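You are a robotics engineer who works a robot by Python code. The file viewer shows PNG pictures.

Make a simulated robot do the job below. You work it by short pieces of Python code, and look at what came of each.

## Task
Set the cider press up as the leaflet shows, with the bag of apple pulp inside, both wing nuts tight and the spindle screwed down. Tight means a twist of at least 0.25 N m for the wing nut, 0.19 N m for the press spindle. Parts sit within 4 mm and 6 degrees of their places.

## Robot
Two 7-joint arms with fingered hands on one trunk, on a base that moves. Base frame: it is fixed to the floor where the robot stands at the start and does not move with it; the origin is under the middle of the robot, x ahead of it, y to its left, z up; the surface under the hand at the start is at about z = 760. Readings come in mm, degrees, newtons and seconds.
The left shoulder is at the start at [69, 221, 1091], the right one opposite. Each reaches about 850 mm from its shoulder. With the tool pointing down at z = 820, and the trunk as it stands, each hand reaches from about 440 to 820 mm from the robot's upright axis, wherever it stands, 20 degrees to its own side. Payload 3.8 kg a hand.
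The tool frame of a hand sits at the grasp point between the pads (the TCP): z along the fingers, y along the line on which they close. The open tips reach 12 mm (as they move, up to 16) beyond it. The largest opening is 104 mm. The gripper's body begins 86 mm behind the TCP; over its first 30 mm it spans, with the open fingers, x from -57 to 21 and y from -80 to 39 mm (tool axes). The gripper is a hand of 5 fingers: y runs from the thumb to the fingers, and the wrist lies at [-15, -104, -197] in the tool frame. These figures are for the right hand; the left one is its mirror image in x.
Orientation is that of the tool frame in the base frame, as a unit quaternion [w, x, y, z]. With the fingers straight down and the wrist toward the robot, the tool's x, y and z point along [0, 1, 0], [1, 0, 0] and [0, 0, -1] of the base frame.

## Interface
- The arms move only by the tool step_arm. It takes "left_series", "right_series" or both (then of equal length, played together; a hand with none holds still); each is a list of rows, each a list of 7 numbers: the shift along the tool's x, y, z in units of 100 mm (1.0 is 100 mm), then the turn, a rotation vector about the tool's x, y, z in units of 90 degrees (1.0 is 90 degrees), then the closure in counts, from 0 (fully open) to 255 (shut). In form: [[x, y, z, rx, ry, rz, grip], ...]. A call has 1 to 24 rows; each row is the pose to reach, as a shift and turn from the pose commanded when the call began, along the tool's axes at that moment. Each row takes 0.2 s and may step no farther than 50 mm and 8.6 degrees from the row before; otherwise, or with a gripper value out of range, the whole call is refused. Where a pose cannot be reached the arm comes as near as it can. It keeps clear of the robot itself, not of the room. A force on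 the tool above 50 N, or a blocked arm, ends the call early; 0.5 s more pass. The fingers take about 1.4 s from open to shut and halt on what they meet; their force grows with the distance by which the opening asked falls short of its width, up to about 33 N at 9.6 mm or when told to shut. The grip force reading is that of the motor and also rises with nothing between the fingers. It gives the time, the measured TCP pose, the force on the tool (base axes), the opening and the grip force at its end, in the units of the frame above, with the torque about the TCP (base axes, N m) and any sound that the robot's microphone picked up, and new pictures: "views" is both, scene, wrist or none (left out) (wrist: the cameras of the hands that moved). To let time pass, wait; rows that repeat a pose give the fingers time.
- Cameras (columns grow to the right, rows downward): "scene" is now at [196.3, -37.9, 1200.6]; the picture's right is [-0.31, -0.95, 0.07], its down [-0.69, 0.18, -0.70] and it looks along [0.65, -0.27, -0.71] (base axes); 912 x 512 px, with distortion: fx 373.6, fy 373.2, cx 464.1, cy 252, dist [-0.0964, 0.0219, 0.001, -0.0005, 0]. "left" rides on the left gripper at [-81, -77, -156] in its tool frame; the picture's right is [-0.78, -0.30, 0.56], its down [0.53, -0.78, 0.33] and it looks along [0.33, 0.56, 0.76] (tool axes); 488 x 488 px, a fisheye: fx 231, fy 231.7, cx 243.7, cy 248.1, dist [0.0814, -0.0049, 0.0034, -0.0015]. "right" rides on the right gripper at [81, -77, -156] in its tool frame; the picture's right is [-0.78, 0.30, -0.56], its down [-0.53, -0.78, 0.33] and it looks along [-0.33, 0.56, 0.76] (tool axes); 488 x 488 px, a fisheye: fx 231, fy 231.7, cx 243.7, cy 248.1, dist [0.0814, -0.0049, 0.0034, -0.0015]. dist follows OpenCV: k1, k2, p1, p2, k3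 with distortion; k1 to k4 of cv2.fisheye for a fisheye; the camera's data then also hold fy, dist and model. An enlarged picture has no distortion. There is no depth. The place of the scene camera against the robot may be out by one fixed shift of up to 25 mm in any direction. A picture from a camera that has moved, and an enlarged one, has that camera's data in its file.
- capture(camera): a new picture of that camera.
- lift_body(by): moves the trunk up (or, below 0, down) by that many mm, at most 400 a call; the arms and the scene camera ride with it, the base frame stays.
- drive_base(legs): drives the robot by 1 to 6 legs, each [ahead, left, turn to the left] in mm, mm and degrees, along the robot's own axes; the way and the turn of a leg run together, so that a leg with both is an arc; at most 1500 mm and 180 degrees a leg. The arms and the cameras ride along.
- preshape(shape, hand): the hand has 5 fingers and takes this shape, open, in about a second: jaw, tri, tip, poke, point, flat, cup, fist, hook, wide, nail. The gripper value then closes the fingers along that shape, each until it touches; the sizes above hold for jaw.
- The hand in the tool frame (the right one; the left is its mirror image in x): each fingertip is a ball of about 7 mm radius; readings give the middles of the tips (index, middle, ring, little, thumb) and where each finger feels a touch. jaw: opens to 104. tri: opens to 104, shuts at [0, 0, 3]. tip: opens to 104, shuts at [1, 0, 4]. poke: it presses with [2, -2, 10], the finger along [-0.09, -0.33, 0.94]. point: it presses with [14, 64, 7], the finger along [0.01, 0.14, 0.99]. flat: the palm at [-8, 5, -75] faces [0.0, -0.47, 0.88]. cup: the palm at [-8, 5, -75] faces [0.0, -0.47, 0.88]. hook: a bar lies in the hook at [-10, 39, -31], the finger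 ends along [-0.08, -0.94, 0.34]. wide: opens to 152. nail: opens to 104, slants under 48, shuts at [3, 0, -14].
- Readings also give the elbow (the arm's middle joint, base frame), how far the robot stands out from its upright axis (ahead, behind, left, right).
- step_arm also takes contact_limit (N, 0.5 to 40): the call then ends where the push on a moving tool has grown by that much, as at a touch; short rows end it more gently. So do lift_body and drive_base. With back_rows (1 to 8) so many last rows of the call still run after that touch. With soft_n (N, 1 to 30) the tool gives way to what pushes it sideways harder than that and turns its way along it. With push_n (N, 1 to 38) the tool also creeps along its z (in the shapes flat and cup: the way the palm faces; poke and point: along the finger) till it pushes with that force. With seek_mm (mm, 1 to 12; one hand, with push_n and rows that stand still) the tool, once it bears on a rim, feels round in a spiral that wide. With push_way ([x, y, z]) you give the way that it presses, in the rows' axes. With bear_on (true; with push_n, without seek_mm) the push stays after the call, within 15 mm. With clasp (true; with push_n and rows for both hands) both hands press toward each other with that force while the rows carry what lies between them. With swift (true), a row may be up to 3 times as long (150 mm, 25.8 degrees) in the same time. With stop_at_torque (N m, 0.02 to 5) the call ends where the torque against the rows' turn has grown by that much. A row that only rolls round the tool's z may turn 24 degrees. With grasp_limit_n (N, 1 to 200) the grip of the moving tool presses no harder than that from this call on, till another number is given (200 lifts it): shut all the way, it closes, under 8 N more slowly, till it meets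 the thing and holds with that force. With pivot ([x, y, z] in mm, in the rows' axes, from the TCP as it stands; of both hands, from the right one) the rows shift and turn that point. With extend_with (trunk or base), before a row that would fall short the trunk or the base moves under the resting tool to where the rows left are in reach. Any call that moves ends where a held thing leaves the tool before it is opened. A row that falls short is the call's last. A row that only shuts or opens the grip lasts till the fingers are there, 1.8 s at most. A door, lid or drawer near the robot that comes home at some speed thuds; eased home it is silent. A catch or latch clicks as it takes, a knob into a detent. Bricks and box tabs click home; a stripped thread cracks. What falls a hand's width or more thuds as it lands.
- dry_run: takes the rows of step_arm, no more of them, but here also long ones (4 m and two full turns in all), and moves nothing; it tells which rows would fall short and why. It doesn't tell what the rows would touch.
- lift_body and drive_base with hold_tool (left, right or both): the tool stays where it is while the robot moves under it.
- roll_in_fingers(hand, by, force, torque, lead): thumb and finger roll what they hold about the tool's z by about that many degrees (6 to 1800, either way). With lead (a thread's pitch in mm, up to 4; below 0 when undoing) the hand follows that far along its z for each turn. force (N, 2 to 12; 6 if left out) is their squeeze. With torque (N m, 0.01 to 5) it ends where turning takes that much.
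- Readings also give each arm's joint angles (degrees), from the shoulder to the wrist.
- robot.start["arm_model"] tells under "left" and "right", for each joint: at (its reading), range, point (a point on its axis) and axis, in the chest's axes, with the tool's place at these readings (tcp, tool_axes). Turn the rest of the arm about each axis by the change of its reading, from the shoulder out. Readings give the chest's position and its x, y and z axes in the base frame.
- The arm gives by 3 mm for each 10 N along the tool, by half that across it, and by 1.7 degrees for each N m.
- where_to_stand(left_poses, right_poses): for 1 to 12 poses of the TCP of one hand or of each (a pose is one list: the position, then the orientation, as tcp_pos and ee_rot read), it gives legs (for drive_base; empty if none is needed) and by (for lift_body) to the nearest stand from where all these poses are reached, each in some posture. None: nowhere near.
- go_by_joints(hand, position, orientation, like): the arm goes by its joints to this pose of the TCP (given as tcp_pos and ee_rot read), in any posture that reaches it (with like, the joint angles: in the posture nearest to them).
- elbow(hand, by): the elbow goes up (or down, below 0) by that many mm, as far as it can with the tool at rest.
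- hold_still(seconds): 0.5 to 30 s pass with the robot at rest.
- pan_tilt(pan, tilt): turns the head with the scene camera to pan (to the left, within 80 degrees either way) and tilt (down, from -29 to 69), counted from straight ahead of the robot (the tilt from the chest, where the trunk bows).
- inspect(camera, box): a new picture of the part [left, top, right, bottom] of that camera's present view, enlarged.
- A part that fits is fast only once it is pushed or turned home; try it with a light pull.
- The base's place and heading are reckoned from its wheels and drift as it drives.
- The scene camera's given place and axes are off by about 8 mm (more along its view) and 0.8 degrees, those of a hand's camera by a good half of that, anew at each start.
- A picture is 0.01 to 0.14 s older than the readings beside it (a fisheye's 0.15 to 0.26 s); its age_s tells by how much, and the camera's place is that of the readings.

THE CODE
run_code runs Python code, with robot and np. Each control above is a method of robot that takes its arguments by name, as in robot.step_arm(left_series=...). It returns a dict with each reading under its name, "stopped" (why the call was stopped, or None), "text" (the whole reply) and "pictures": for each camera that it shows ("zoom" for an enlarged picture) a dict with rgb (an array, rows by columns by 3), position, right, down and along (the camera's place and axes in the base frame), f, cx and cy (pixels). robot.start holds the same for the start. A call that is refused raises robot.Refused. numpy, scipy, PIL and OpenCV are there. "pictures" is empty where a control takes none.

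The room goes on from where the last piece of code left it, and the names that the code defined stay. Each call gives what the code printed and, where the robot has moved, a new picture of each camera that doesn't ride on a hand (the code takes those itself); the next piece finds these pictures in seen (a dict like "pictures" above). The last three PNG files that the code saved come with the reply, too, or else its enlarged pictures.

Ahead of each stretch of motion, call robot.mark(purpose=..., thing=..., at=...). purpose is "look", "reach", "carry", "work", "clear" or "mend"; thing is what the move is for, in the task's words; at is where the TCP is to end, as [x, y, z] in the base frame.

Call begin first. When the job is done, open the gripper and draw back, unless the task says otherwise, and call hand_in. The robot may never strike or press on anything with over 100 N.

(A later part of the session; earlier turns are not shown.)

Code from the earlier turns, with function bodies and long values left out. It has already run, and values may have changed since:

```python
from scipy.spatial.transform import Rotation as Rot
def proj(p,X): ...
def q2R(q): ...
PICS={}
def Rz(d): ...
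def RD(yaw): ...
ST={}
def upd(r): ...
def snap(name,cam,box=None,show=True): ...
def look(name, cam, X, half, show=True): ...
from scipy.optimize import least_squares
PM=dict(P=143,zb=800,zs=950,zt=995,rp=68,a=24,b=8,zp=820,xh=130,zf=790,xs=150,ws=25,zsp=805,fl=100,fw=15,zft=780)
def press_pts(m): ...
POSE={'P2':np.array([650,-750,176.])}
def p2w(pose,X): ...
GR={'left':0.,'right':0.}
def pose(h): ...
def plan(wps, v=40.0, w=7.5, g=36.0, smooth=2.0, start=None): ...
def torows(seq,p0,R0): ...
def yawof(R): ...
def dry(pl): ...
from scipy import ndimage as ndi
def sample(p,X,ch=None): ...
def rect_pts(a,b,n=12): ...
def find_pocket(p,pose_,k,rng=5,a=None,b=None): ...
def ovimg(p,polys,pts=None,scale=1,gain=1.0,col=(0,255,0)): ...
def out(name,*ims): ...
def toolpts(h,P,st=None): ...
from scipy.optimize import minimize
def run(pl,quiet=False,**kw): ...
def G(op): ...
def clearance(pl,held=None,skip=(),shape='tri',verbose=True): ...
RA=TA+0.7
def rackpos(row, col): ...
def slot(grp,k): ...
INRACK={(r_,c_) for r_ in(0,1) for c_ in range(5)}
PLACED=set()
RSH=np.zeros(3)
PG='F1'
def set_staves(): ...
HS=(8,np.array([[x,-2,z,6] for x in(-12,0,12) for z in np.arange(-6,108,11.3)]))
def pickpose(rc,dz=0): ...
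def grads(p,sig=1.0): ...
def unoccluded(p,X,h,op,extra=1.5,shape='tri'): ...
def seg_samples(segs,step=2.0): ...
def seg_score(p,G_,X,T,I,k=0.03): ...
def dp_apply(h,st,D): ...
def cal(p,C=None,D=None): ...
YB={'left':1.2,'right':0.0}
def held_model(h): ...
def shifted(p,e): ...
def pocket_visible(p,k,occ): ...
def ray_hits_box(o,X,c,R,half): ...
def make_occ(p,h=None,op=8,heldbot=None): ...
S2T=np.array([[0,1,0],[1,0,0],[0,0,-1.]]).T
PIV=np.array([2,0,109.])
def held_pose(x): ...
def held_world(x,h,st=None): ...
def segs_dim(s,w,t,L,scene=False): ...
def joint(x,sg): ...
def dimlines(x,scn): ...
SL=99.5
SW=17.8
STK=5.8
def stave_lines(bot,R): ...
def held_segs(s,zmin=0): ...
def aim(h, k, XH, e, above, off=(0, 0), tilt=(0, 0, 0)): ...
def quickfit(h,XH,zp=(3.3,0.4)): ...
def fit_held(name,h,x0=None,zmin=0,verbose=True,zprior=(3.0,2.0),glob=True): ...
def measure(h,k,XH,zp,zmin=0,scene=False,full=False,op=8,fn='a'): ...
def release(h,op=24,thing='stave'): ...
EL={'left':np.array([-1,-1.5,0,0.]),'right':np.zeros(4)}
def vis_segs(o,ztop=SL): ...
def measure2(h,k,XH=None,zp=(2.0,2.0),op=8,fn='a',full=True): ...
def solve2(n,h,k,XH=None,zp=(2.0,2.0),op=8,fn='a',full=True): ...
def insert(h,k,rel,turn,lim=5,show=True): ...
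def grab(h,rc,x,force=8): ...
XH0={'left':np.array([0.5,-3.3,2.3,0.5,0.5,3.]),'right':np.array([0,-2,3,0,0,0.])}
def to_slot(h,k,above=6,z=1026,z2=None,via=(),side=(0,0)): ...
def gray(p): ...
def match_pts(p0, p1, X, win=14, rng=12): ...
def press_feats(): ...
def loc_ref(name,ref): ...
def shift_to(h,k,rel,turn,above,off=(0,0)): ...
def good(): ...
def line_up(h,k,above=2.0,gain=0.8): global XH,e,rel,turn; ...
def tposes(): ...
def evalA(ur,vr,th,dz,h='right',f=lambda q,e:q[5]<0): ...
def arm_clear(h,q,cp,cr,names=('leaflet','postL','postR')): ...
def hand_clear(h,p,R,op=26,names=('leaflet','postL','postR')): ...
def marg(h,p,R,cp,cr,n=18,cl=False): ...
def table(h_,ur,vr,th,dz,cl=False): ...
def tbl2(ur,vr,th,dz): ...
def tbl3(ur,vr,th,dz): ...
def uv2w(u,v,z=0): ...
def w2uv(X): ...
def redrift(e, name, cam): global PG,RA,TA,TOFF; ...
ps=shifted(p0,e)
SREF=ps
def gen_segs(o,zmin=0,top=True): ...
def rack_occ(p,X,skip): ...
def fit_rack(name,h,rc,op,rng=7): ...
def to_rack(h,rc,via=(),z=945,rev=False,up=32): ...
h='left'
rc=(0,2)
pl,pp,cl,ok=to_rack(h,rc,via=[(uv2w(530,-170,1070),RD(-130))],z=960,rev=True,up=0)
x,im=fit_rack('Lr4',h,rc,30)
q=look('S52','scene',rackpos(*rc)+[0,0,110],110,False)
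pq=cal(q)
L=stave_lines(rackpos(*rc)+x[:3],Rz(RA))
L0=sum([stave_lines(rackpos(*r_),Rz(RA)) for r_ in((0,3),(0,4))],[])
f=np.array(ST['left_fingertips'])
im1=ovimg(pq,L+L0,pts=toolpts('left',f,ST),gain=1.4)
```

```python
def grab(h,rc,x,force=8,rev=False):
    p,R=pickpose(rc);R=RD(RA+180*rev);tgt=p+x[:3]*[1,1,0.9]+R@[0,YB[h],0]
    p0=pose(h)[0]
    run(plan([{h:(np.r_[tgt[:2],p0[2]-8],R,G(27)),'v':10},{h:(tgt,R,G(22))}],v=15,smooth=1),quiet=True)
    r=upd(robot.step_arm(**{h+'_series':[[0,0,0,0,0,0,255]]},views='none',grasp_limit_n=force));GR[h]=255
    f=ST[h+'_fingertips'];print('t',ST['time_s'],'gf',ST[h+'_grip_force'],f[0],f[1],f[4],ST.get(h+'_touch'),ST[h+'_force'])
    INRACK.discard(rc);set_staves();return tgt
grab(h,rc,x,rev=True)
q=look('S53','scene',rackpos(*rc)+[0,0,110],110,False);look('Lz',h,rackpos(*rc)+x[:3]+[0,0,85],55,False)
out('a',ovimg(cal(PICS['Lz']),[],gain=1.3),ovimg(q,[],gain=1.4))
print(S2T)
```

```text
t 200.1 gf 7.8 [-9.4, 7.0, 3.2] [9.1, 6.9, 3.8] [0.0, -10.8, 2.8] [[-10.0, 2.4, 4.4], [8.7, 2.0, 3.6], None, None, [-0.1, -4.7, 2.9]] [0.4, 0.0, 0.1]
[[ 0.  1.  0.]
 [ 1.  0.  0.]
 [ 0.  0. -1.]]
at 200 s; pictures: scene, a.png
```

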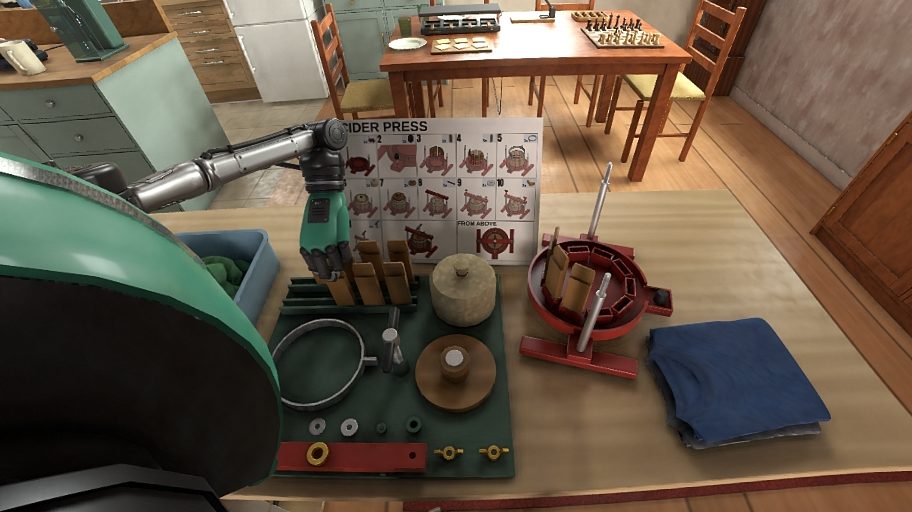

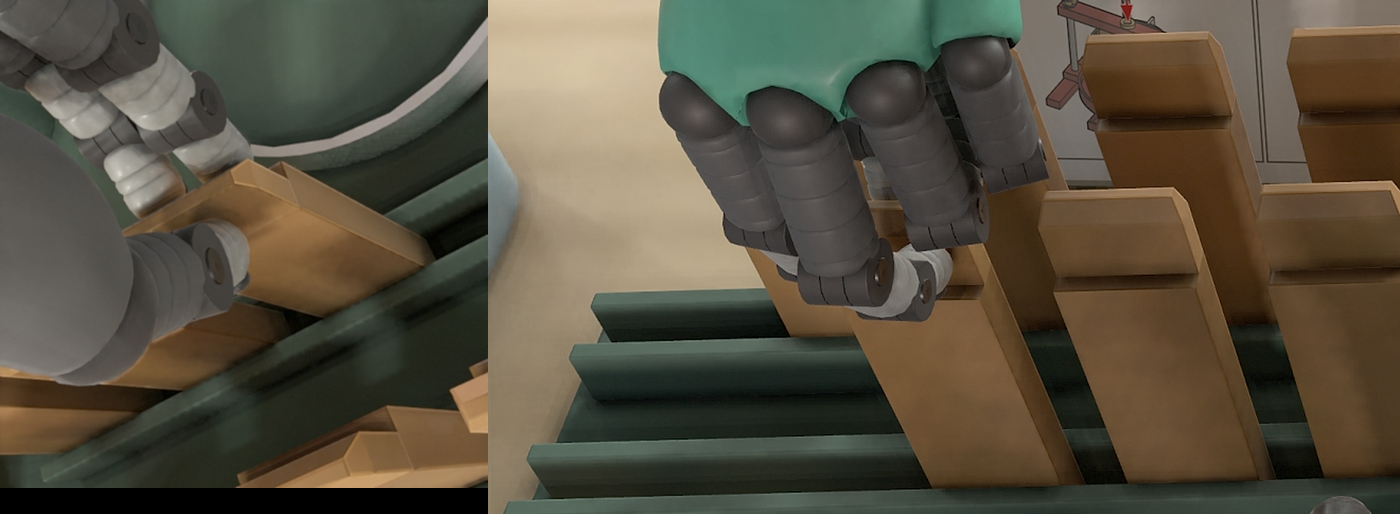

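```python
S2N=S2T.copy()
def set_rev(v):
    global S2T,REV
    REV=v;S2T=S2N@Rz(180) if v else S2N.copy()
def held_segs(s,zmin=0):
    b,R=held_pose(np.array([0,-2.5,2.5,0,0,0.]));return gen_segs((np.array([s*81,-77,-156.])-b)@R,zmin,top=True)
set_rev(True)
XH0['left']=np.array([0.3,-2.8,2.3,0.8,0.5,1.5]);EL['left']=np.zeros(4)
def to_slot(h,k,above=7,z=1026,z2=None,via=(),side=(0,0),spin=0):
    p,R=pose(h);z2=z if z2 is None else z2
    t=aim(h,k,XH0[h],EL[h],above);sd=Rz(slot(PG,k)[1])@[side[0],side[1],0]
    w=[{h:(p+[0,0,26],R,None),'v':18}]+([{h:(p+[0,0,45],R,None)}] if spin else [])+[{h:(np.r_[p[:2],z],Rz(spin)@R,None)}]+[{h:(v_[0],v_[1],None)} for v_ in via]+[{h:(np.r_[t[0][:2],z2]+sd,t[1],None)},{h:(t[0]+[0,0,16]+sd*0.1,t[1],None),'v':36},{h:t,'v':18}]
    pl=plan(w,v=45,w=8.2,smooth=1.5)
    cl=clearance({h:pl[h]+[(t[0]-[0,0,30],t[1],255)]},HS,skip=('tray',));rr=dry({h:pl[h]+[(t[0]-[0,0,30],t[1],255)]})
    return pl,t,cl,'every row is in reach' in rr['text']
k=4
pl,t,cl,ok=to_slot(h,k,above=9,z=1032,z2=1055,via=[(uv2w(630,10,1050),RD(-100)),(uv2w(665,-140,1062),RD(-35))],side=(0,8),spin=30)
print(w2uv(t[0]),yawof(t[1]),w2uv(t[0]+Rz(slot(PG,k)[1])@[0,8,0]))
```

```text
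clear: l-placed 11@35[12 -2 -6] | l-rack 19@1[ -1 -20 -17] | l-leaflet 37@35[ -9  31 -40] | l-bag 51@17[-12  -2 107] | l-postR 78@30[-12  -2 107]
35 rows; left hand would fall short: row 17, 18, 19, 20, 21, 22, 23, 24 (row 17: joint 3, 6 at its end (1 is at the shoulder); short by 18.0 mm and 169.0 degrees; another posture of the arm reaches the last pose; with extend_with the robot looks for a place from which the rows are in reach)
left fingertips at the last pose, as now bent (base frame): [[639.0, -399.0, 913.0], [629.0, -384.0, 913.0], [608.0, -376.0, 973.0], [602.0, -366.0, 978.0], [618.0, -400.0, 914.0]]
[ 696.08 -261.    944.84] 28.796382068923126 [ 701.04 -267.27  944.84]
at 200 s; pictures: scene
```

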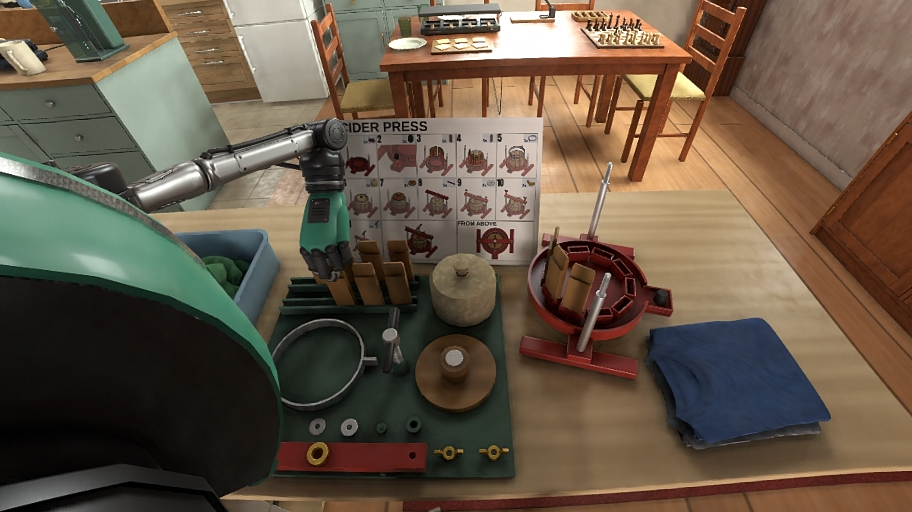

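```python
_torows=torows
def torows(seq,p,R):
    rows=np.array(_torows(seq,p,R),float)
    for i in range(1,len(rows)):
        v=rows[i,3:6];n=np.linalg.norm(v)
        if n>1.0:
            alt=v*(n-4)/n
            if np.linalg.norm(alt-rows[i-1,3:6])<np.linalg.norm(v-rows[i-1,3:6]): rows[i,3:6]=alt
    return [[float(a) for a in r_[:6]]+[int(round(r_[6]))] for r_ in rows]
pl,t,cl,ok=to_slot(h,k,above=9,z=1032,z2=1055,via=[(uv2w(630,10,1050),RD(-100)),(uv2w(665,-140,1062),RD(-35))],side=(0,8),spin=30)
```

```text
clear: l-placed 11@35[12 -2 -6] | l-rack 19@1[ -1 -20 -17] | l-leaflet 37@35[ -9  31 -40] | l-bag 51@17[-12  -2 107] | l-postR 78@30[-12  -2 107]
35 rows; every row is in reach
left fingertips at the last pose, as now bent (base frame): [[639.0, -399.0, 913.0], [629.0, -384.0, 913.0], [608.0, -376.0, 973.0], [602.0, -366.0, 978.0], [618.0, -400.0, 914.0]]
at 200 s; pictures: scene
```

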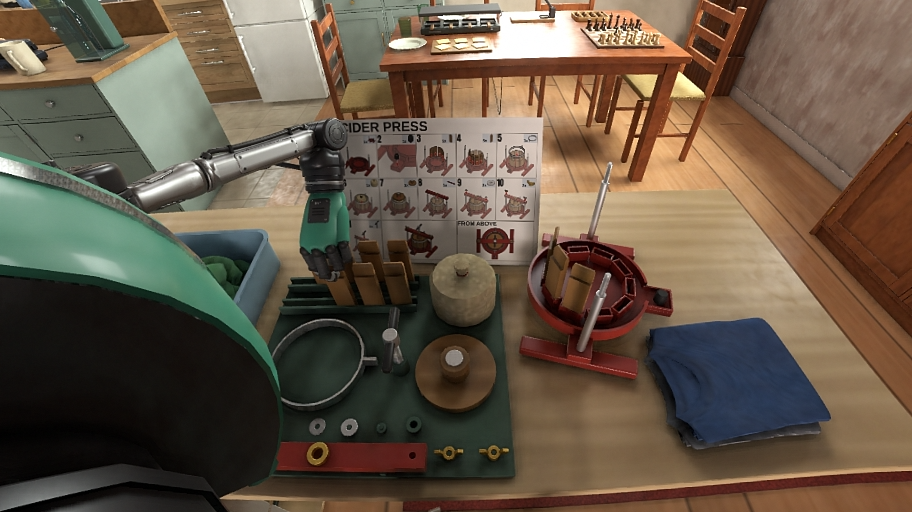

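```python
def to_slot(h,k,above=7,z=1026,z2=None,via=(),side=(0,0),spin=0,keep=0.1):
    p,R=pose(h);z2=z if z2 is None else z2
    t=aim(h,k,XH0[h],EL[h],above);sd=Rz(slot(PG,k)[1])@[side[0],side[1],0];t0=t[0];t=(t0+sd*keep,t[1],None)
    w=[{h:(p+[0,0,26],R,None),'v':18}]+([{h:(p+[0,0,45],R,None)}] if spin else [])+[{h:(np.r_[p[:2],z],Rz(spin)@R,None)}]+[{h:(v_[0],v_[1],None)} for v_ in via]+[{h:(np.r_[t0[:2],z2]+sd,t[1],None)},{h:(t[0]+[0,0,16],t[1],None),'v':36},{h:t,'v':18}]
    pl=plan(w,v=45,w=8.2,smooth=1.5)
    cl=clearance({h:pl[h]+[(t0-[0,0,33],t[1],255)]},HS,skip=('tray',));rr=dry({h:pl[h]+[(t0-[0,0,33],t[1],255)]})
    return pl,t,cl,'every row is in reach' in rr['text']
pl,t,cl,ok=to_slot(h,k,above=11,z=1032,z2=1055,via=[(uv2w(630,10,1050),RD(-100)),(uv2w(665,-140,1062),RD(-35))],side=(0,10),spin=30,keep=0.3)
assert ok
robot.mark(purpose='carry',thing='stave',at=list(t[0]))
r=run(pl);print(ST['left_fingertips'])
XH,e,rel,turn=measure2(h,k,None,(2.3,1.5))
```

```text
clear: l-placed 11@35[12 -2 -6] | l-rack 19@1[ -1 -20 -17] | l-leaflet 37@35[ -9  31 -40] | l-bag 51@17[-12  -2 107] | l-postR 76@30[-12  -2 107]
35 rows; every row is in reach
left fingertips at the last pose, as now bent (base frame): [[639.0, -399.0, 912.0], [629.0, -384.0, 912.0], [608.0, -376.0, 972.0], [602.0, -366.0, 977.0], [618.0, -400.0, 913.0]]
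t=210.0 stopped=None
 left: [ 628.6 -397.5  948.1] yaw 28.7 z[ 0.01 -0.   -1.  ] F[0.6, 0.7, -1.1] T[0.01, -0.01, 0.0] open 3.3 gf 8.0 q[ 78  26 -85  61  45 -98 115] elb[ 472 -114 1194]
 {'left_touch': [[-9.2, 2.4, 4.3], [8.2, 2.1, 2.9], None, None, [-0.4, -5.3, 2.8]]}
[[-9.2, 8.2, 4.1], [8.6, 6.8, 2.4], [25.3, -5.1, -64.2], [36.8, -4.7, -71.6], [0.4, -9.7, 3.0]]
L51w cam corr [-1.85 -5.83 -9.49  3.88] pockets [1, 2, 3] rms 0.52
L51t scene corr [-3.87 -0.14  3.61  0.25] pts 19 median px 1.06
hand only: rel [5.82 7.18 3.  ] held [-0.42 -2.22  2.06  1.66  0.27 -2.82]
>> both: rel [3.67 4.24 1.78] turn [-0.79  0.41  6.03] held [ 0.74 -2.79  3.32  0.2   1.19 -0.78] score 0.57 scene pts 66
at 210 s; pictures: scene, a.png
```

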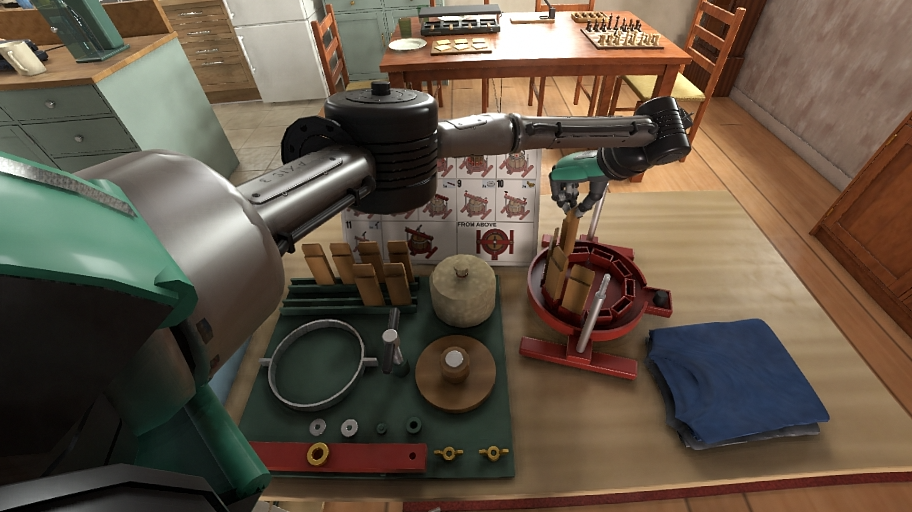

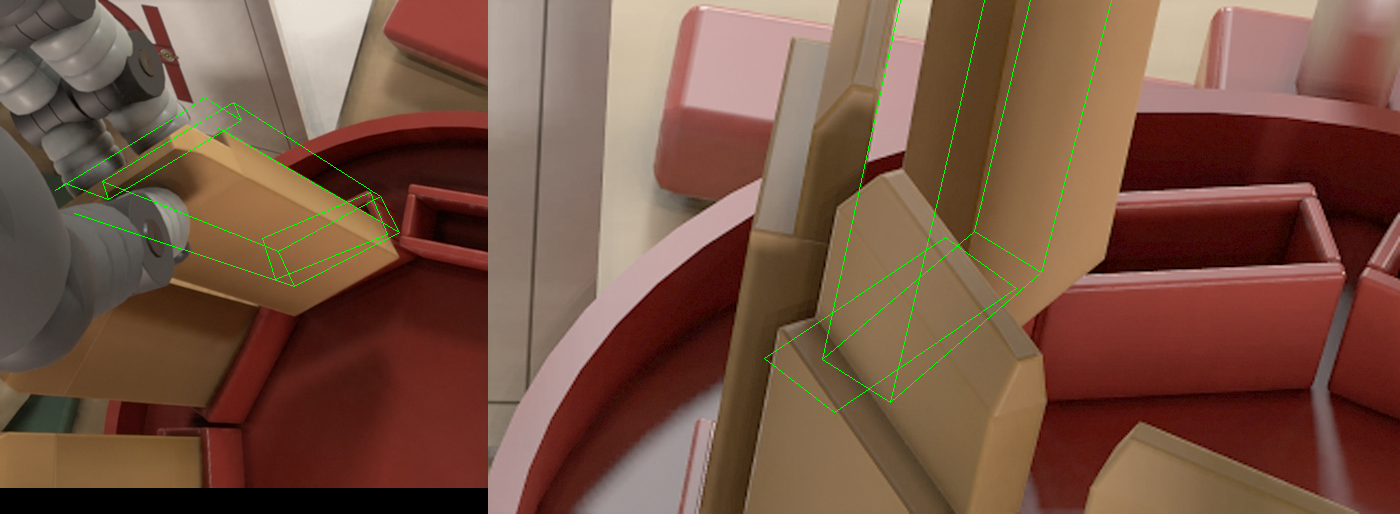

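```python
pw=cal(PICS['L51w']);d=press_pts(PM)
PK=lambda:[p2w(POSE[PG],np.array([d[f'p{k_}{m}'] for m in('om','op','ip','im','om')])) for k_ in range(10)]
out('a',ovimg(pw,PK(),scale=2,gain=1.4))
```

```text
at 210 s; pictures: a.png
```

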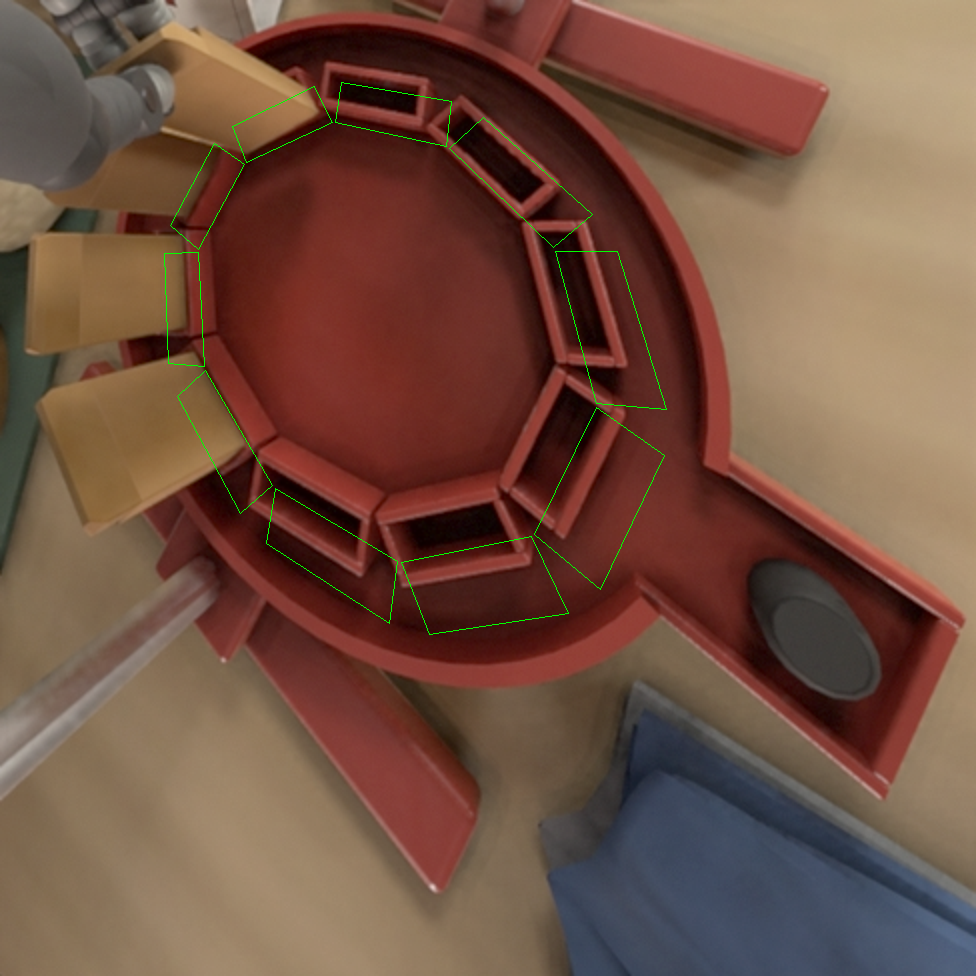

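```python
def pocket_score(p,k_):
    R=Rz(POSE[PG][2]+36*k_);c=slot(PG,k_)[0];a=PM['a']-1.0;b=PM['b']-0.8
    def sc(D):
        o=0
        for da,wt in((0,1),(-2.6,-0.6),(2.6,-0.4)):
            P=rect_pts(a+da,b+da);X=c+P[:,:1]*R[:,0]+P[:,1:]*R[:,1];v=np.log(sample(p,X[None]+np.c_[D,0*D[:,0]][:,None],0)+10)
            o=o+wt*(v[:,:24].mean(1)+0.7*v[:,24:].mean(1))
        return o
    return sc
def localize6(name,occ,minvis=0.75,e0=None,extra=(),verbose=True):
    p0=cal(PICS[name]);e=np.zeros(6) if e0 is None else np.array(e0,float);ks=[k_ for k_ in range(10) if k_ not in PLACED and pocket_visible(shifted(p0,e),k_,occ)>=minvis]
    g=np.arange(-18,18.1,1.0);D=np.stack(np.meshgrid(g,g),-1).reshape(-1,2);p=shifted(p0,e)
    M=[pocket_score(p,k_)(D).reshape(len(g),-1) for k_ in ks];tot=sum(ndi.maximum_filter(m,5)+0.05*m for m in M);e[:2]-=D[tot.argmax()]
    for r_ in(5,3,1.5,1.0):
        p=shifted(p0,e);O=[]
        for k_ in ks:
            X,dd,s=find_pocket(p,POSE[PG],k_,r_)
            if s>0.5: O.append((k_,proj(p,X)[0],s))
        C=np.array([slot(PG,o[0])[0] for o in O]+[x_[0] for x_ in extra]);UV=np.array([o[1] for o in O]+[x_[1] for x_ in extra])
        f=lambda x:np.r_[((proj(shifted(p0,x),C)-UV)/0.4).ravel(),x/[7,7,4,0.8,0.8,0.8]]
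        s=least_squares(f,e,loss='soft_l1');e=s.x
    if verbose: print(name,'cam corr',e,'pockets',[o[0] for o in O],'rms px %.2f'%(0.4*np.sqrt((s.fun[:-6]**2).mean())))
    return e
def apply_e(p0,e,b,R):
    Rr=Rz(e[3])@Rot.from_rotvec(np.radians([*e[4:6],0])).as_matrix();c=p0['position'];return c+e[:3]+Rr@(b-c),Rr@R
XH=fit_held('L51h',h,None,0,zprior=(2.3,1.5));b,Rs=held_world(XH,h)
e6=localize6('L51w',make_occ(pw,h,8,(b,Rs)));b1,R1=apply_e(pw,e6,b,Rs);c,y=slot(PG,k)
print(b1-b,(b1-c)@Rz(y),np.degrees(Rot.from_matrix(Rz(y).T@R1).as_rotvec()))
out('a',ovimg(shifted(pw,e6),PK()+stave_lines(b1,R1),pts=p2w(POSE[PG],np.array([d[n] for n in d if n[:2] in('sp','ff','fb','to','sh')])),scale=2,gain=1.4))
out('b',ovimg(shifted(cal(PICS['L51h']),e6),PK()+stave_lines(b1,R1),gain=1.3),ovimg(shifted(cal(PICS['L51s']),loc_ref('L51t',SREF)),PK()+stave_lines(b1,R1),gain=1.5))
```

```text
held [-0.42 -2.22  2.06  1.66  0.27 -2.82] foot [  0.13  -3.39 111.07] score 0.744
L51w cam corr [-4.34 -6.72  1.42  0.2  -0.39  0.81] pockets [0, 1, 2, 3, 8, 9] rms px 0.33
[-8.55 -8.46  0.29] [12.97  6.44 12.78] [ 0.11 -1.92  4.39]
L51t scene corr [-3.87 -0.14  3.61  0.25] pts 19 median px 1.06
at 210 s; pictures: a.png, b.png
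```

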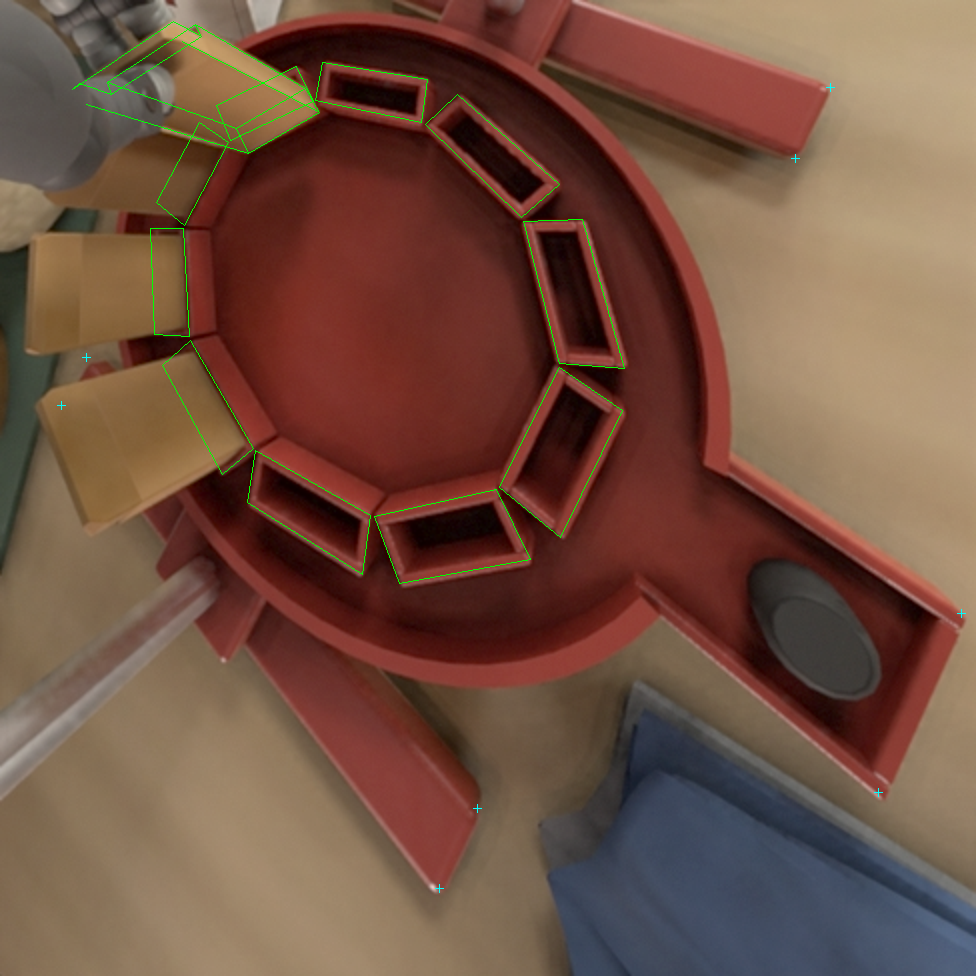

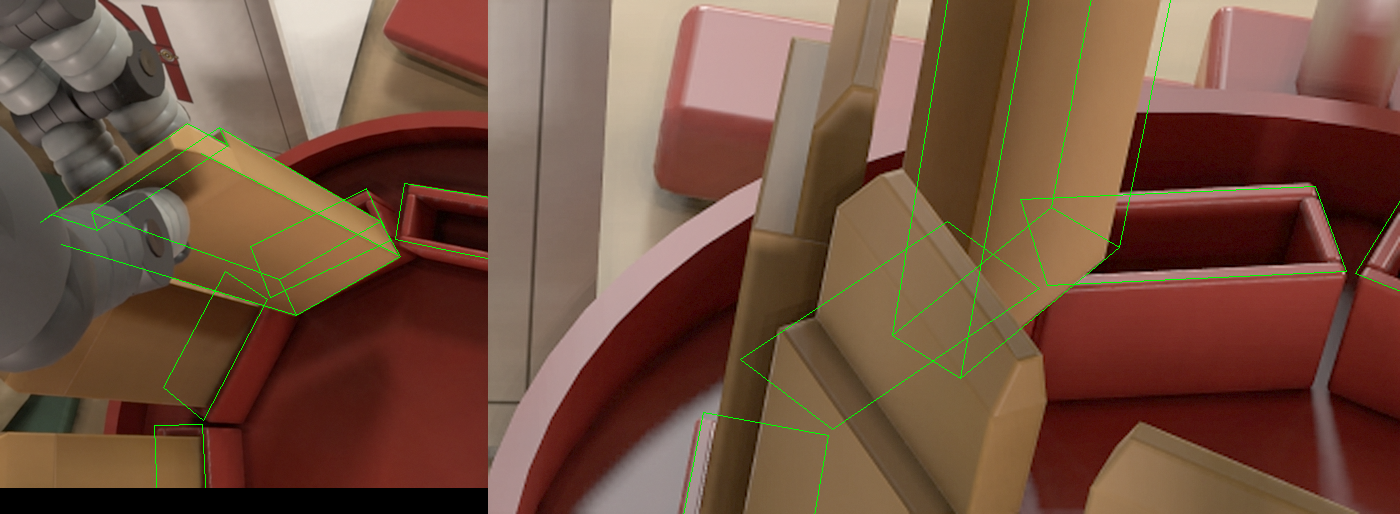

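```python
pt=cal(PICS['L51t']);es=localize6('L51t',make_occ(pt,h,8,(b1,R1)),e0=[-4,-0.5,3.6,0.3,0,0]);SREF=shifted(pt,es)
E6={'left':e6.copy(),'right':np.zeros(6)}
def solve2(n,h,k,XH=None,zp=(2.0,2.0),op=8,fn='a',full=True,scene=True,extra=()):
    c,y=slot(PG,k);st=PICS[n+'h']['st'];p0=cal(PICS[n+'w'])
    XH=fit_held(n+'h',h,XH,0,zprior=zp,glob=full or XH is None,verbose=False);b,Rs=held_world(XH,h,st)
    e6=HLOC(n+'w',make_occ(p0,h,op,(b,Rs)),e0=E6[h]*[1,1,1,0,0,0]);E6[h]=e6
    b1,R1=apply_e(p0,e6,b,Rs);Q=R1@Rs.T
    ph=shifted(cal(PICS[n+'h']),e6);ps=shifted(cal(PICS[n+'s']),loc_ref(n+'t',SREF))
    print('hand only: rel',(b1-c)@Rz(y),'held',XH)
    s=-1 if h=='left' else 1
    Ph,Th,Ih=seg_samples(held_segs(s,0),2.5);ok=unoccluded(cal(PICS[n+'h']),b+Ph@Rs.T,h,4,0.5)|(Ph[:,2]<55);ok&=make_occ(ph)(b1+Ph@R1.T);Ph,Th,Ih=Ph[ok],Th[ok],Ih[ok]
    Ps,Ts,Is=seg_samples(vis_segs((ps['position']-b1)@R1,60),1.5);X=b1+Ps@R1.T;uv=proj(ps,X)
    ok=make_occ(ps,h,op)(X)&(uv[:,0]>25)&(uv[:,0]<887)&(uv[:,1]>25)&(uv[:,1]<487)&scene;Ps,Ts,Is=Ps[ok],Ts[ok],Is[ok]
    Gh={sg:grads(ph,sg) for sg in(1.0,2.0)};Gs={sg:grads(ps,sg*1.8) for sg in(1.0,2.0)}
    def ps_(x): return b1+x[:3],Rot.from_rotvec(np.radians(x[3:])).as_matrix()@R1
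    ws=0.6*min(1,len(Ps)/70)
    def sc(x,sg):
        bb,RR=ps_(x);return seg_score(ph,Gh[sg],bb+Ph@RR.T,Th@RR.T,Ih,0.03/sg**.7)+(ws*seg_score(ps,Gs[sg],bb+Ps@RR.T,Ts@RR.T,Is,0.018/sg**.7) if len(Ps)>10 else 0)
    pri=lambda x:2e-3*((XH[2]-x[2]-zp[0])/zp[1])**2
    ray_=(b1-ph['position']);ray_/=np.linalg.norm(ray_)
    L=sorted([(sc(np.r_[ray_*a+[dx,dy,0],0,0,0],2.0)-pri(ray_*a),a,dx,dy) for a in np.arange(-6,6.1,0.75) for dx in(-.7,0,.7) for dy in(-.7,0,.7)],reverse=True);res=[]
    for l in L[:4]:
        x=np.r_[ray_*l[1]+[l[2],l[3],0],0,0,0]
        for sg,st_ in((2.0,0.5),(1.0,0.25)):
            r=minimize(lambda x:-sc(x,sg)+pri(x),x,method='Nelder-Mead',options=dict(initial_simplex=np.r_[[x],x+st_*np.diag([1,1,1.5,.7,.7,2])],xatol=.02,fatol=3e-5,maxfev=500));x=r.x
        res.append((r.fun,x))
    f,x=min(res,key=lambda a:a[0]);bb,RR=ps_(x)
    rel=(bb-c)@Rz(y);turn=np.degrees(Rot.from_matrix(Rz(y).T@RR).as_rotvec())
    p=np.array(st[h+'_tcp_pos']);R=q2R(st[h+'_ee_rot']);Rt=R.T@Q.T@RR;bt=R.T@(b+Q.T@(bb-b1)-p)
    XH=np.r_[bt+Rt@PIV,np.degrees(Rot.from_matrix(Rt@S2T.T).as_rotvec())];e=np.r_[b1-b,e6[3]]
    print('>> both: rel',rel,'turn',turn,'held',XH,'e',e,'score %.2f'%-f,'scene pts',len(Ps))
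    pk=[p2w(POSE[PG],Rz(36*k)@np.array([PM['rp']+i*6.6,j*18.6,PM['zp']]))[None] for i,j in((1,1),(1,-1),(-1,-1),(-1,1),(1,1))];pk=[np.concatenate(pk)]
    out(fn,ovimg(ph,stave_lines(bb,RR)+pk,gain=1.3),ovimg(ps,stave_lines(bb,RR)+pk,gain=1.6));return XH,e,rel,turn
HLOC=localize6
XH,e,rel,turn=solve2('L51',h,k,None,(2.3,2))
```

```text
L51t cam corr [-3.83  2.41  6.24  0.34 -0.17  0.21] pockets [0, 1, 2, 9] rms px 0.27
L51w cam corr [-5.04 -6.52  1.51  0.19 -0.42  0.67] pockets [0, 1, 2, 3, 8, 9] rms px 0.30
L51t scene corr [-6.03  0.5   5.72  0.38] pts 45 median px 0.51
hand only: rel [12.99  6.4  12.87] held [-0.42 -2.22  2.07  1.66  0.28 -2.84]
>> both: rel [11.57  4.87  8.63] turn [ 0.26 -2.15  4.36] held [ 1.22 -0.11  6.31  2.    0.23 -2.81] e [-8.58 -8.44  0.38  0.19] score 1.07 scene pts 81
at 210 s; pictures: a.png
```

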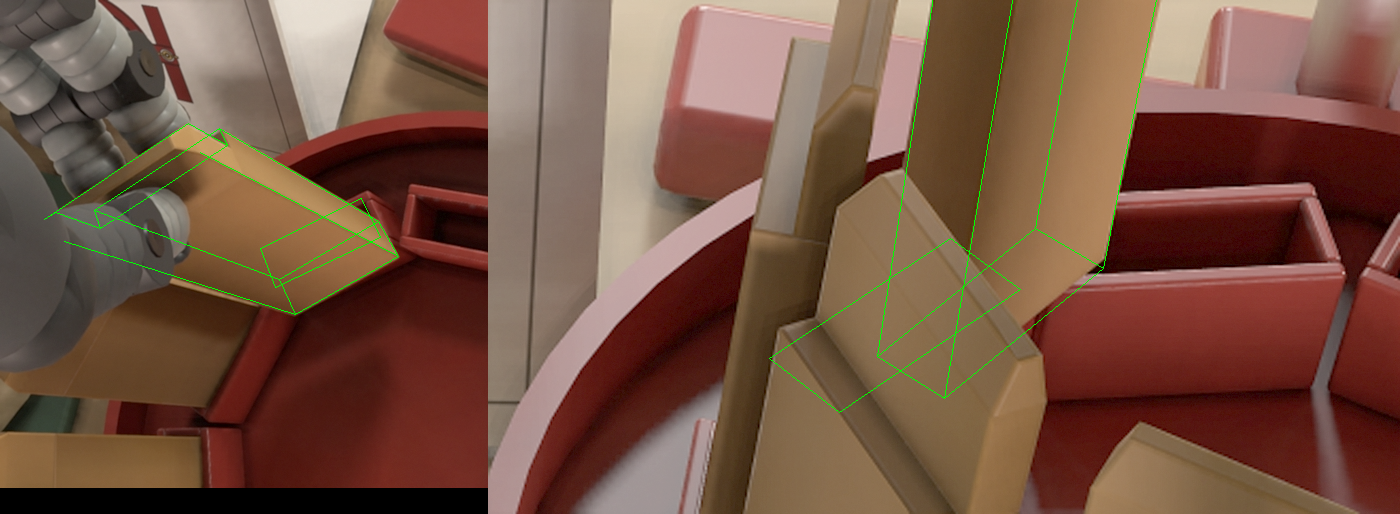

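```python
rel=np.array([12.2,5.5,10.5]);XH[:3]=[0.4,-1.2,4.2]
line_up(h,k,3.0,gain=0.95)
```

```text
L52w cam corr [-4.3  -6.44 -1.8   0.82 -0.28  0.5 ] pockets [0, 1, 2, 3, 8, 9] rms px 0.16
L52t scene corr [-5.86  0.67  5.78  0.35] pts 41 median px 0.47
hand only: rel [0.86 0.21 2.82] held [-0.47 -1.93  2.93  1.74  0.47 -2.8 ]
>> both: rel [ 0.42 -0.29  1.29] turn [ 0.4  -2.12  0.82] held [ 0.11 -1.17  4.45  1.92  0.44 -2.81] e [-8.13 -7.26 -2.63  0.82] score 0.94 scene pts 40
at 211 s; pictures: scene, m.png
```

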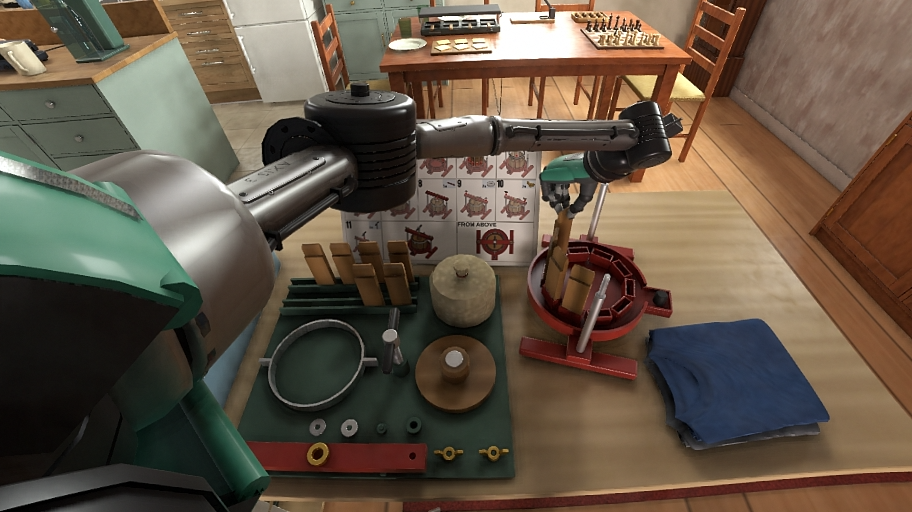

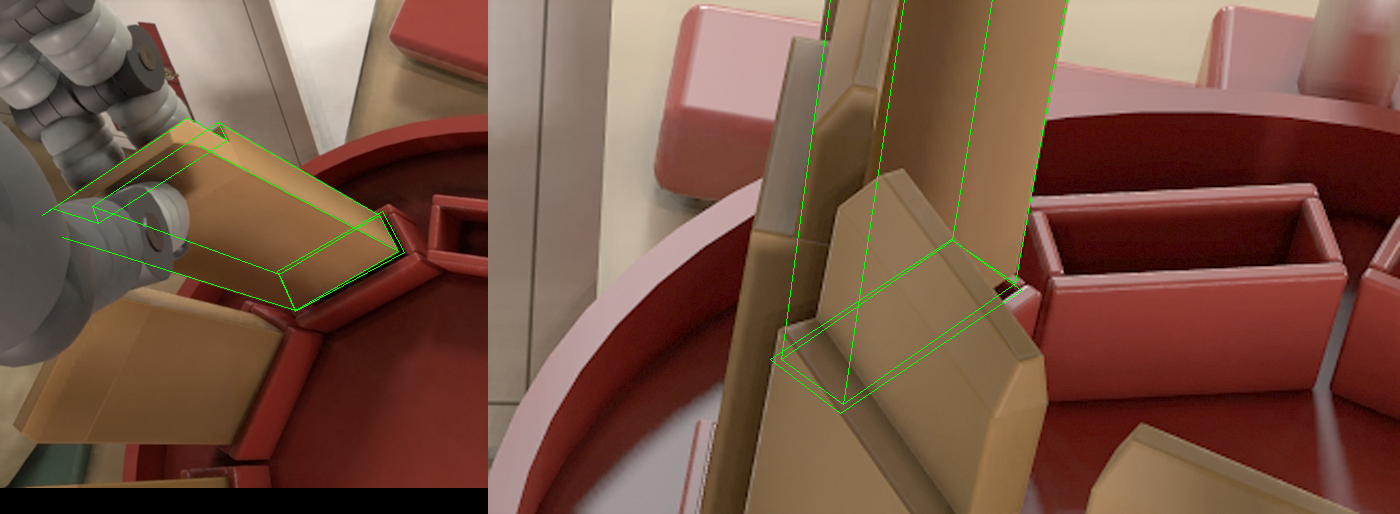

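```python
dep=insert(h,k,np.array([0.3,0,2.4]),turn)
```

```text
t=213.4 stopped=stopped in row 9 (left hand): the force on the tool changed by as much as was asked; the commanded pose now lies on the row's line, as far along as the tool got
 left: [ 633.5 -389.4  916.4] yaw 24.5 z[ 0.01 -0.01 -1.  ] F[0.6, 0.0, -0.3] T[0.01, -0.05, 0.0] open 1.9 gf 8.0 q[ 75  28 -87  63  44 -92 114] elb[ 478 -103 1184]
 {'left_touch': [[-8.5, 1.7, 3.8], [8.8, 0.4, 2.8], None, None, [1.3, -4.8, 3.0]]}
depth 23.1
at 213 s; pictures: scene, a.png
```

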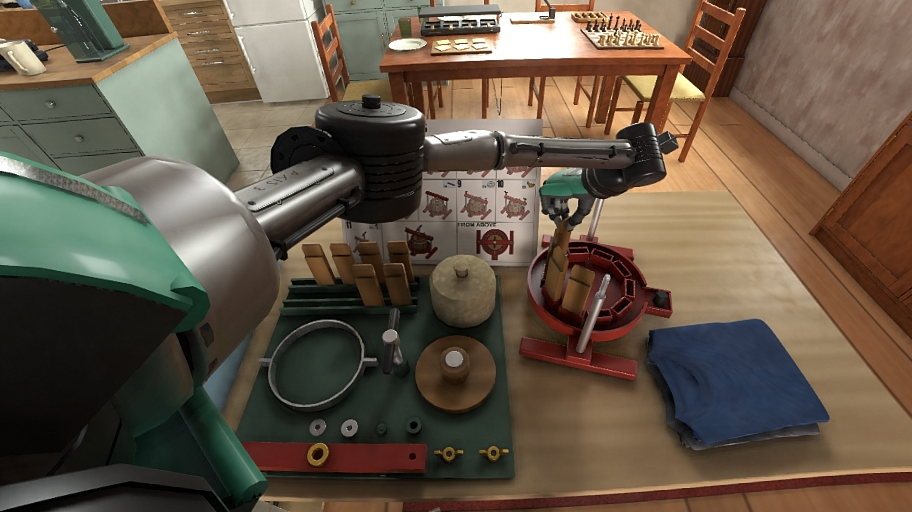

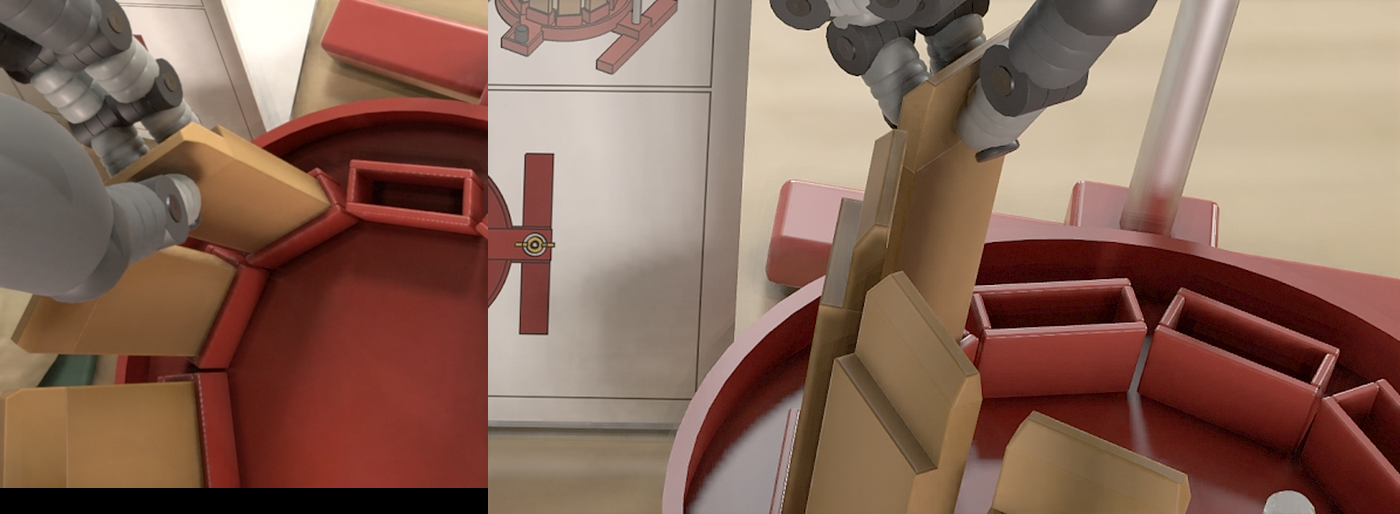

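```python
PLACED.add(k);set_staves();EL[h]=e.copy()
release(h)
rc=(0,3);RSH=np.array([4.,7,5])
pl,pp,cl,ok=to_rack(h,rc,via=[(uv2w(680,-215,985),RD(0)),(uv2w(640,-80,990),RD(-70)),(uv2w(620,40,975),RD(-140))],z=945,rev=True)
assert ok and cl>-3
robot.mark(purpose='reach',thing='stave',at=list(pickpose(rc)[0]))
r=run(pl)
look('Lr5',h,rackpos(*rc)+RSH+[0,0,95],55,False)
x,im=fit_rack('Lr5',h,rc,30)
q=look('S','scene',rackpos(*rc)+[0,0,110],110,False)
out('a',im,ovimg(q,[],gain=1.4))
```

```text
clear: l-placed -3@1[ -1 -20   3] | l-rack 18@31[ -1 -22   3] | l-leaflet 24@1[ -9  31 -14] | l-spindle 70@31[ 9 27 -6] | l-bag 82@20[ 9 22  3]
32 rows; every row is in reach
left fingertips at the last pose, as now bent (base frame): [[605.0, -9.0, 876.0], [601.0, -26.0, 876.0], [624.0, -47.0, 937.0], [624.0, -59.0, 942.0], [641.0, -24.0, 878.0]]
Traceback (most recent call last):
  File "code166", line 5, in <module>
    assert ok and cl>-3
           ^^^^^^^^^^^^
AssertionError
at 215 s; pictures: scene
```

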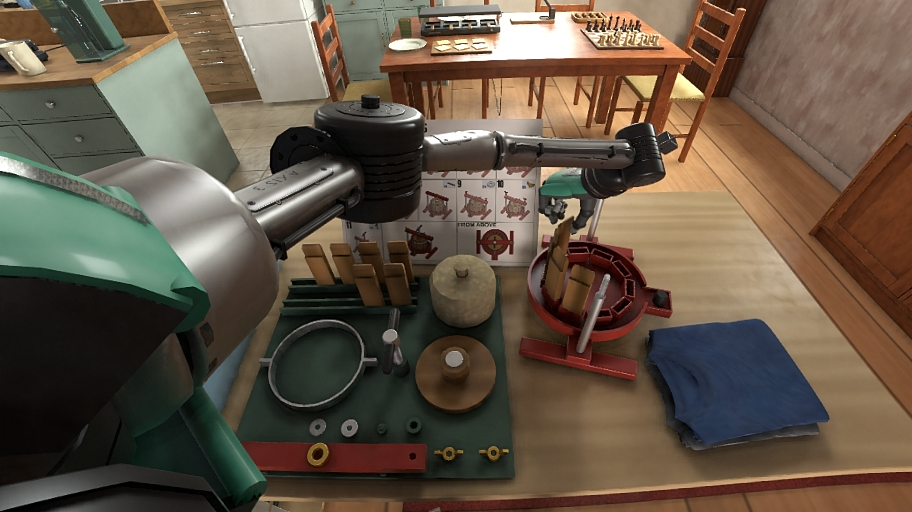

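```python
robot.mark(purpose='reach',thing='stave',at=list(pickpose(rc)[0]))
r=run(pl)
look('Lr5',h,rackpos(*rc)+RSH+[0,0,95],55,False)
x,im=fit_rack('Lr5',h,rc,30)
q=look('S','scene',rackpos(*rc)+[0,0,110],110,False)
out('a',im,ovimg(q,[],gain=1.4))
```

```text
t=222.3 stopped=None
 left: [620.5 -20.2 920.6] yaw 169.6 z[ 0.    0.01 -1.  ] F[-0.1, -0.2, -1.1] T[-0.01, 0.04, 0.02] open 31.2 gf 0.0 q[  70   80  -89   77  112  -99 -145] elb[ 491  151 1236]
rack fit [ 4.92  3.68  2.26 -0.3 ] score 0.688 (coarse 0.715, median 0.315) 126
at 222 s; pictures: scene, a.png
```

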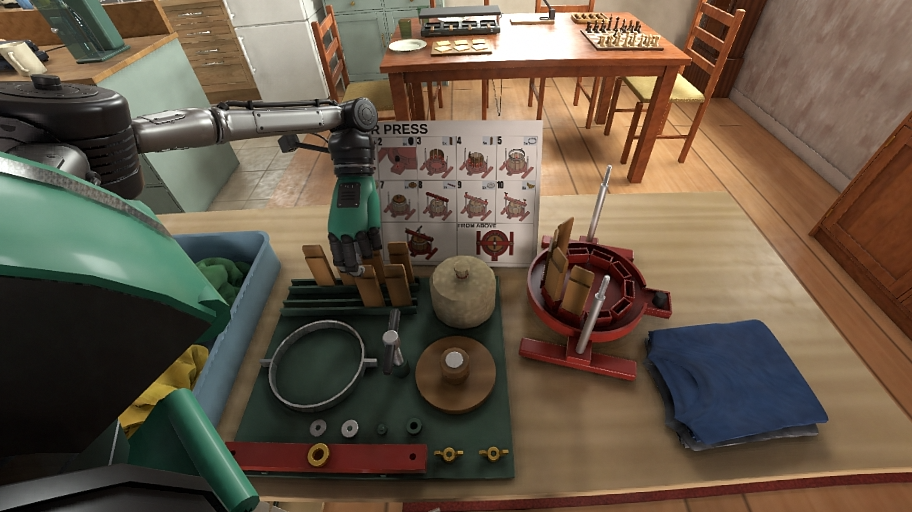

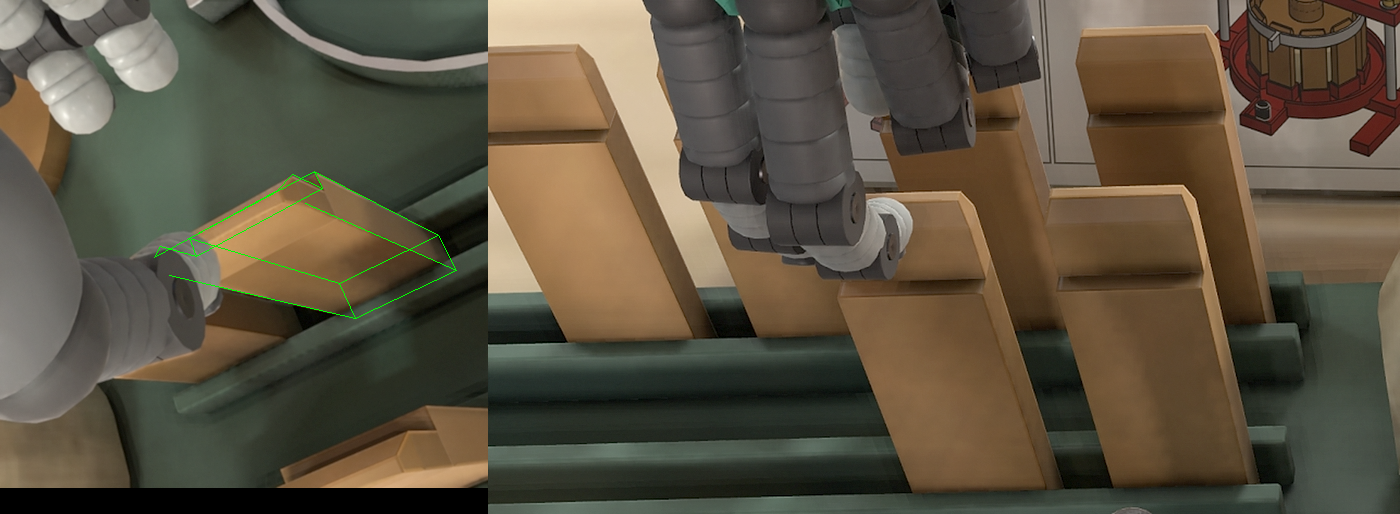

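```python
grab(h,rc,x,rev=True)
k=3;XH0['left']=np.array([0,-2.,3,1.2,0.4,-1.]);EL['left']=np.array([-7,-6,-1.5,0.5])
pl,t,cl,ok=to_slot(h,k,above=8,z=1034,z2=1062,via=[(uv2w(630,-40,1052),RD(-110)),(uv2w(665,-170,1066),RD(-55))],side=(0,8),spin=30,keep=0.2)
look('Lz',h,rackpos(*rc)+RSH+x[:3]+[0,0,85],55,False);out('a',ovimg(cal(PICS['Lz']),[],gain=1.3))
```

```text
t 224.8 gf 7.9 [-9.3, 7.0, 3.5] [8.6, 7.3, 4.5] [0.9, -10.8, 3.5] [[-9.7, 1.2, 4.1], [9.0, 2.1, 4.3], None, None, [-0.3, -5.3, 2.9]] [0.2, 0.2, 0.1]
clear: l-placed 8@31[12 -2 -6] | l-rack 18@1[ -1 -20 -17] | l-leaflet 22@31[ 42  32 -40] | l-postR 26@30[ -9  31 -40] | l-bag 49@13[ 12  -2 107]
31 rows; every row is in reach
left fingertips at the last pose, as now bent (base frame): [[648.0, -446.0, 910.0], [651.0, -430.0, 910.0], [639.0, -409.0, 971.0], [640.0, -398.0, 977.0], [632.0, -434.0, 911.0]]
at 225 s; pictures: scene, a.png
```

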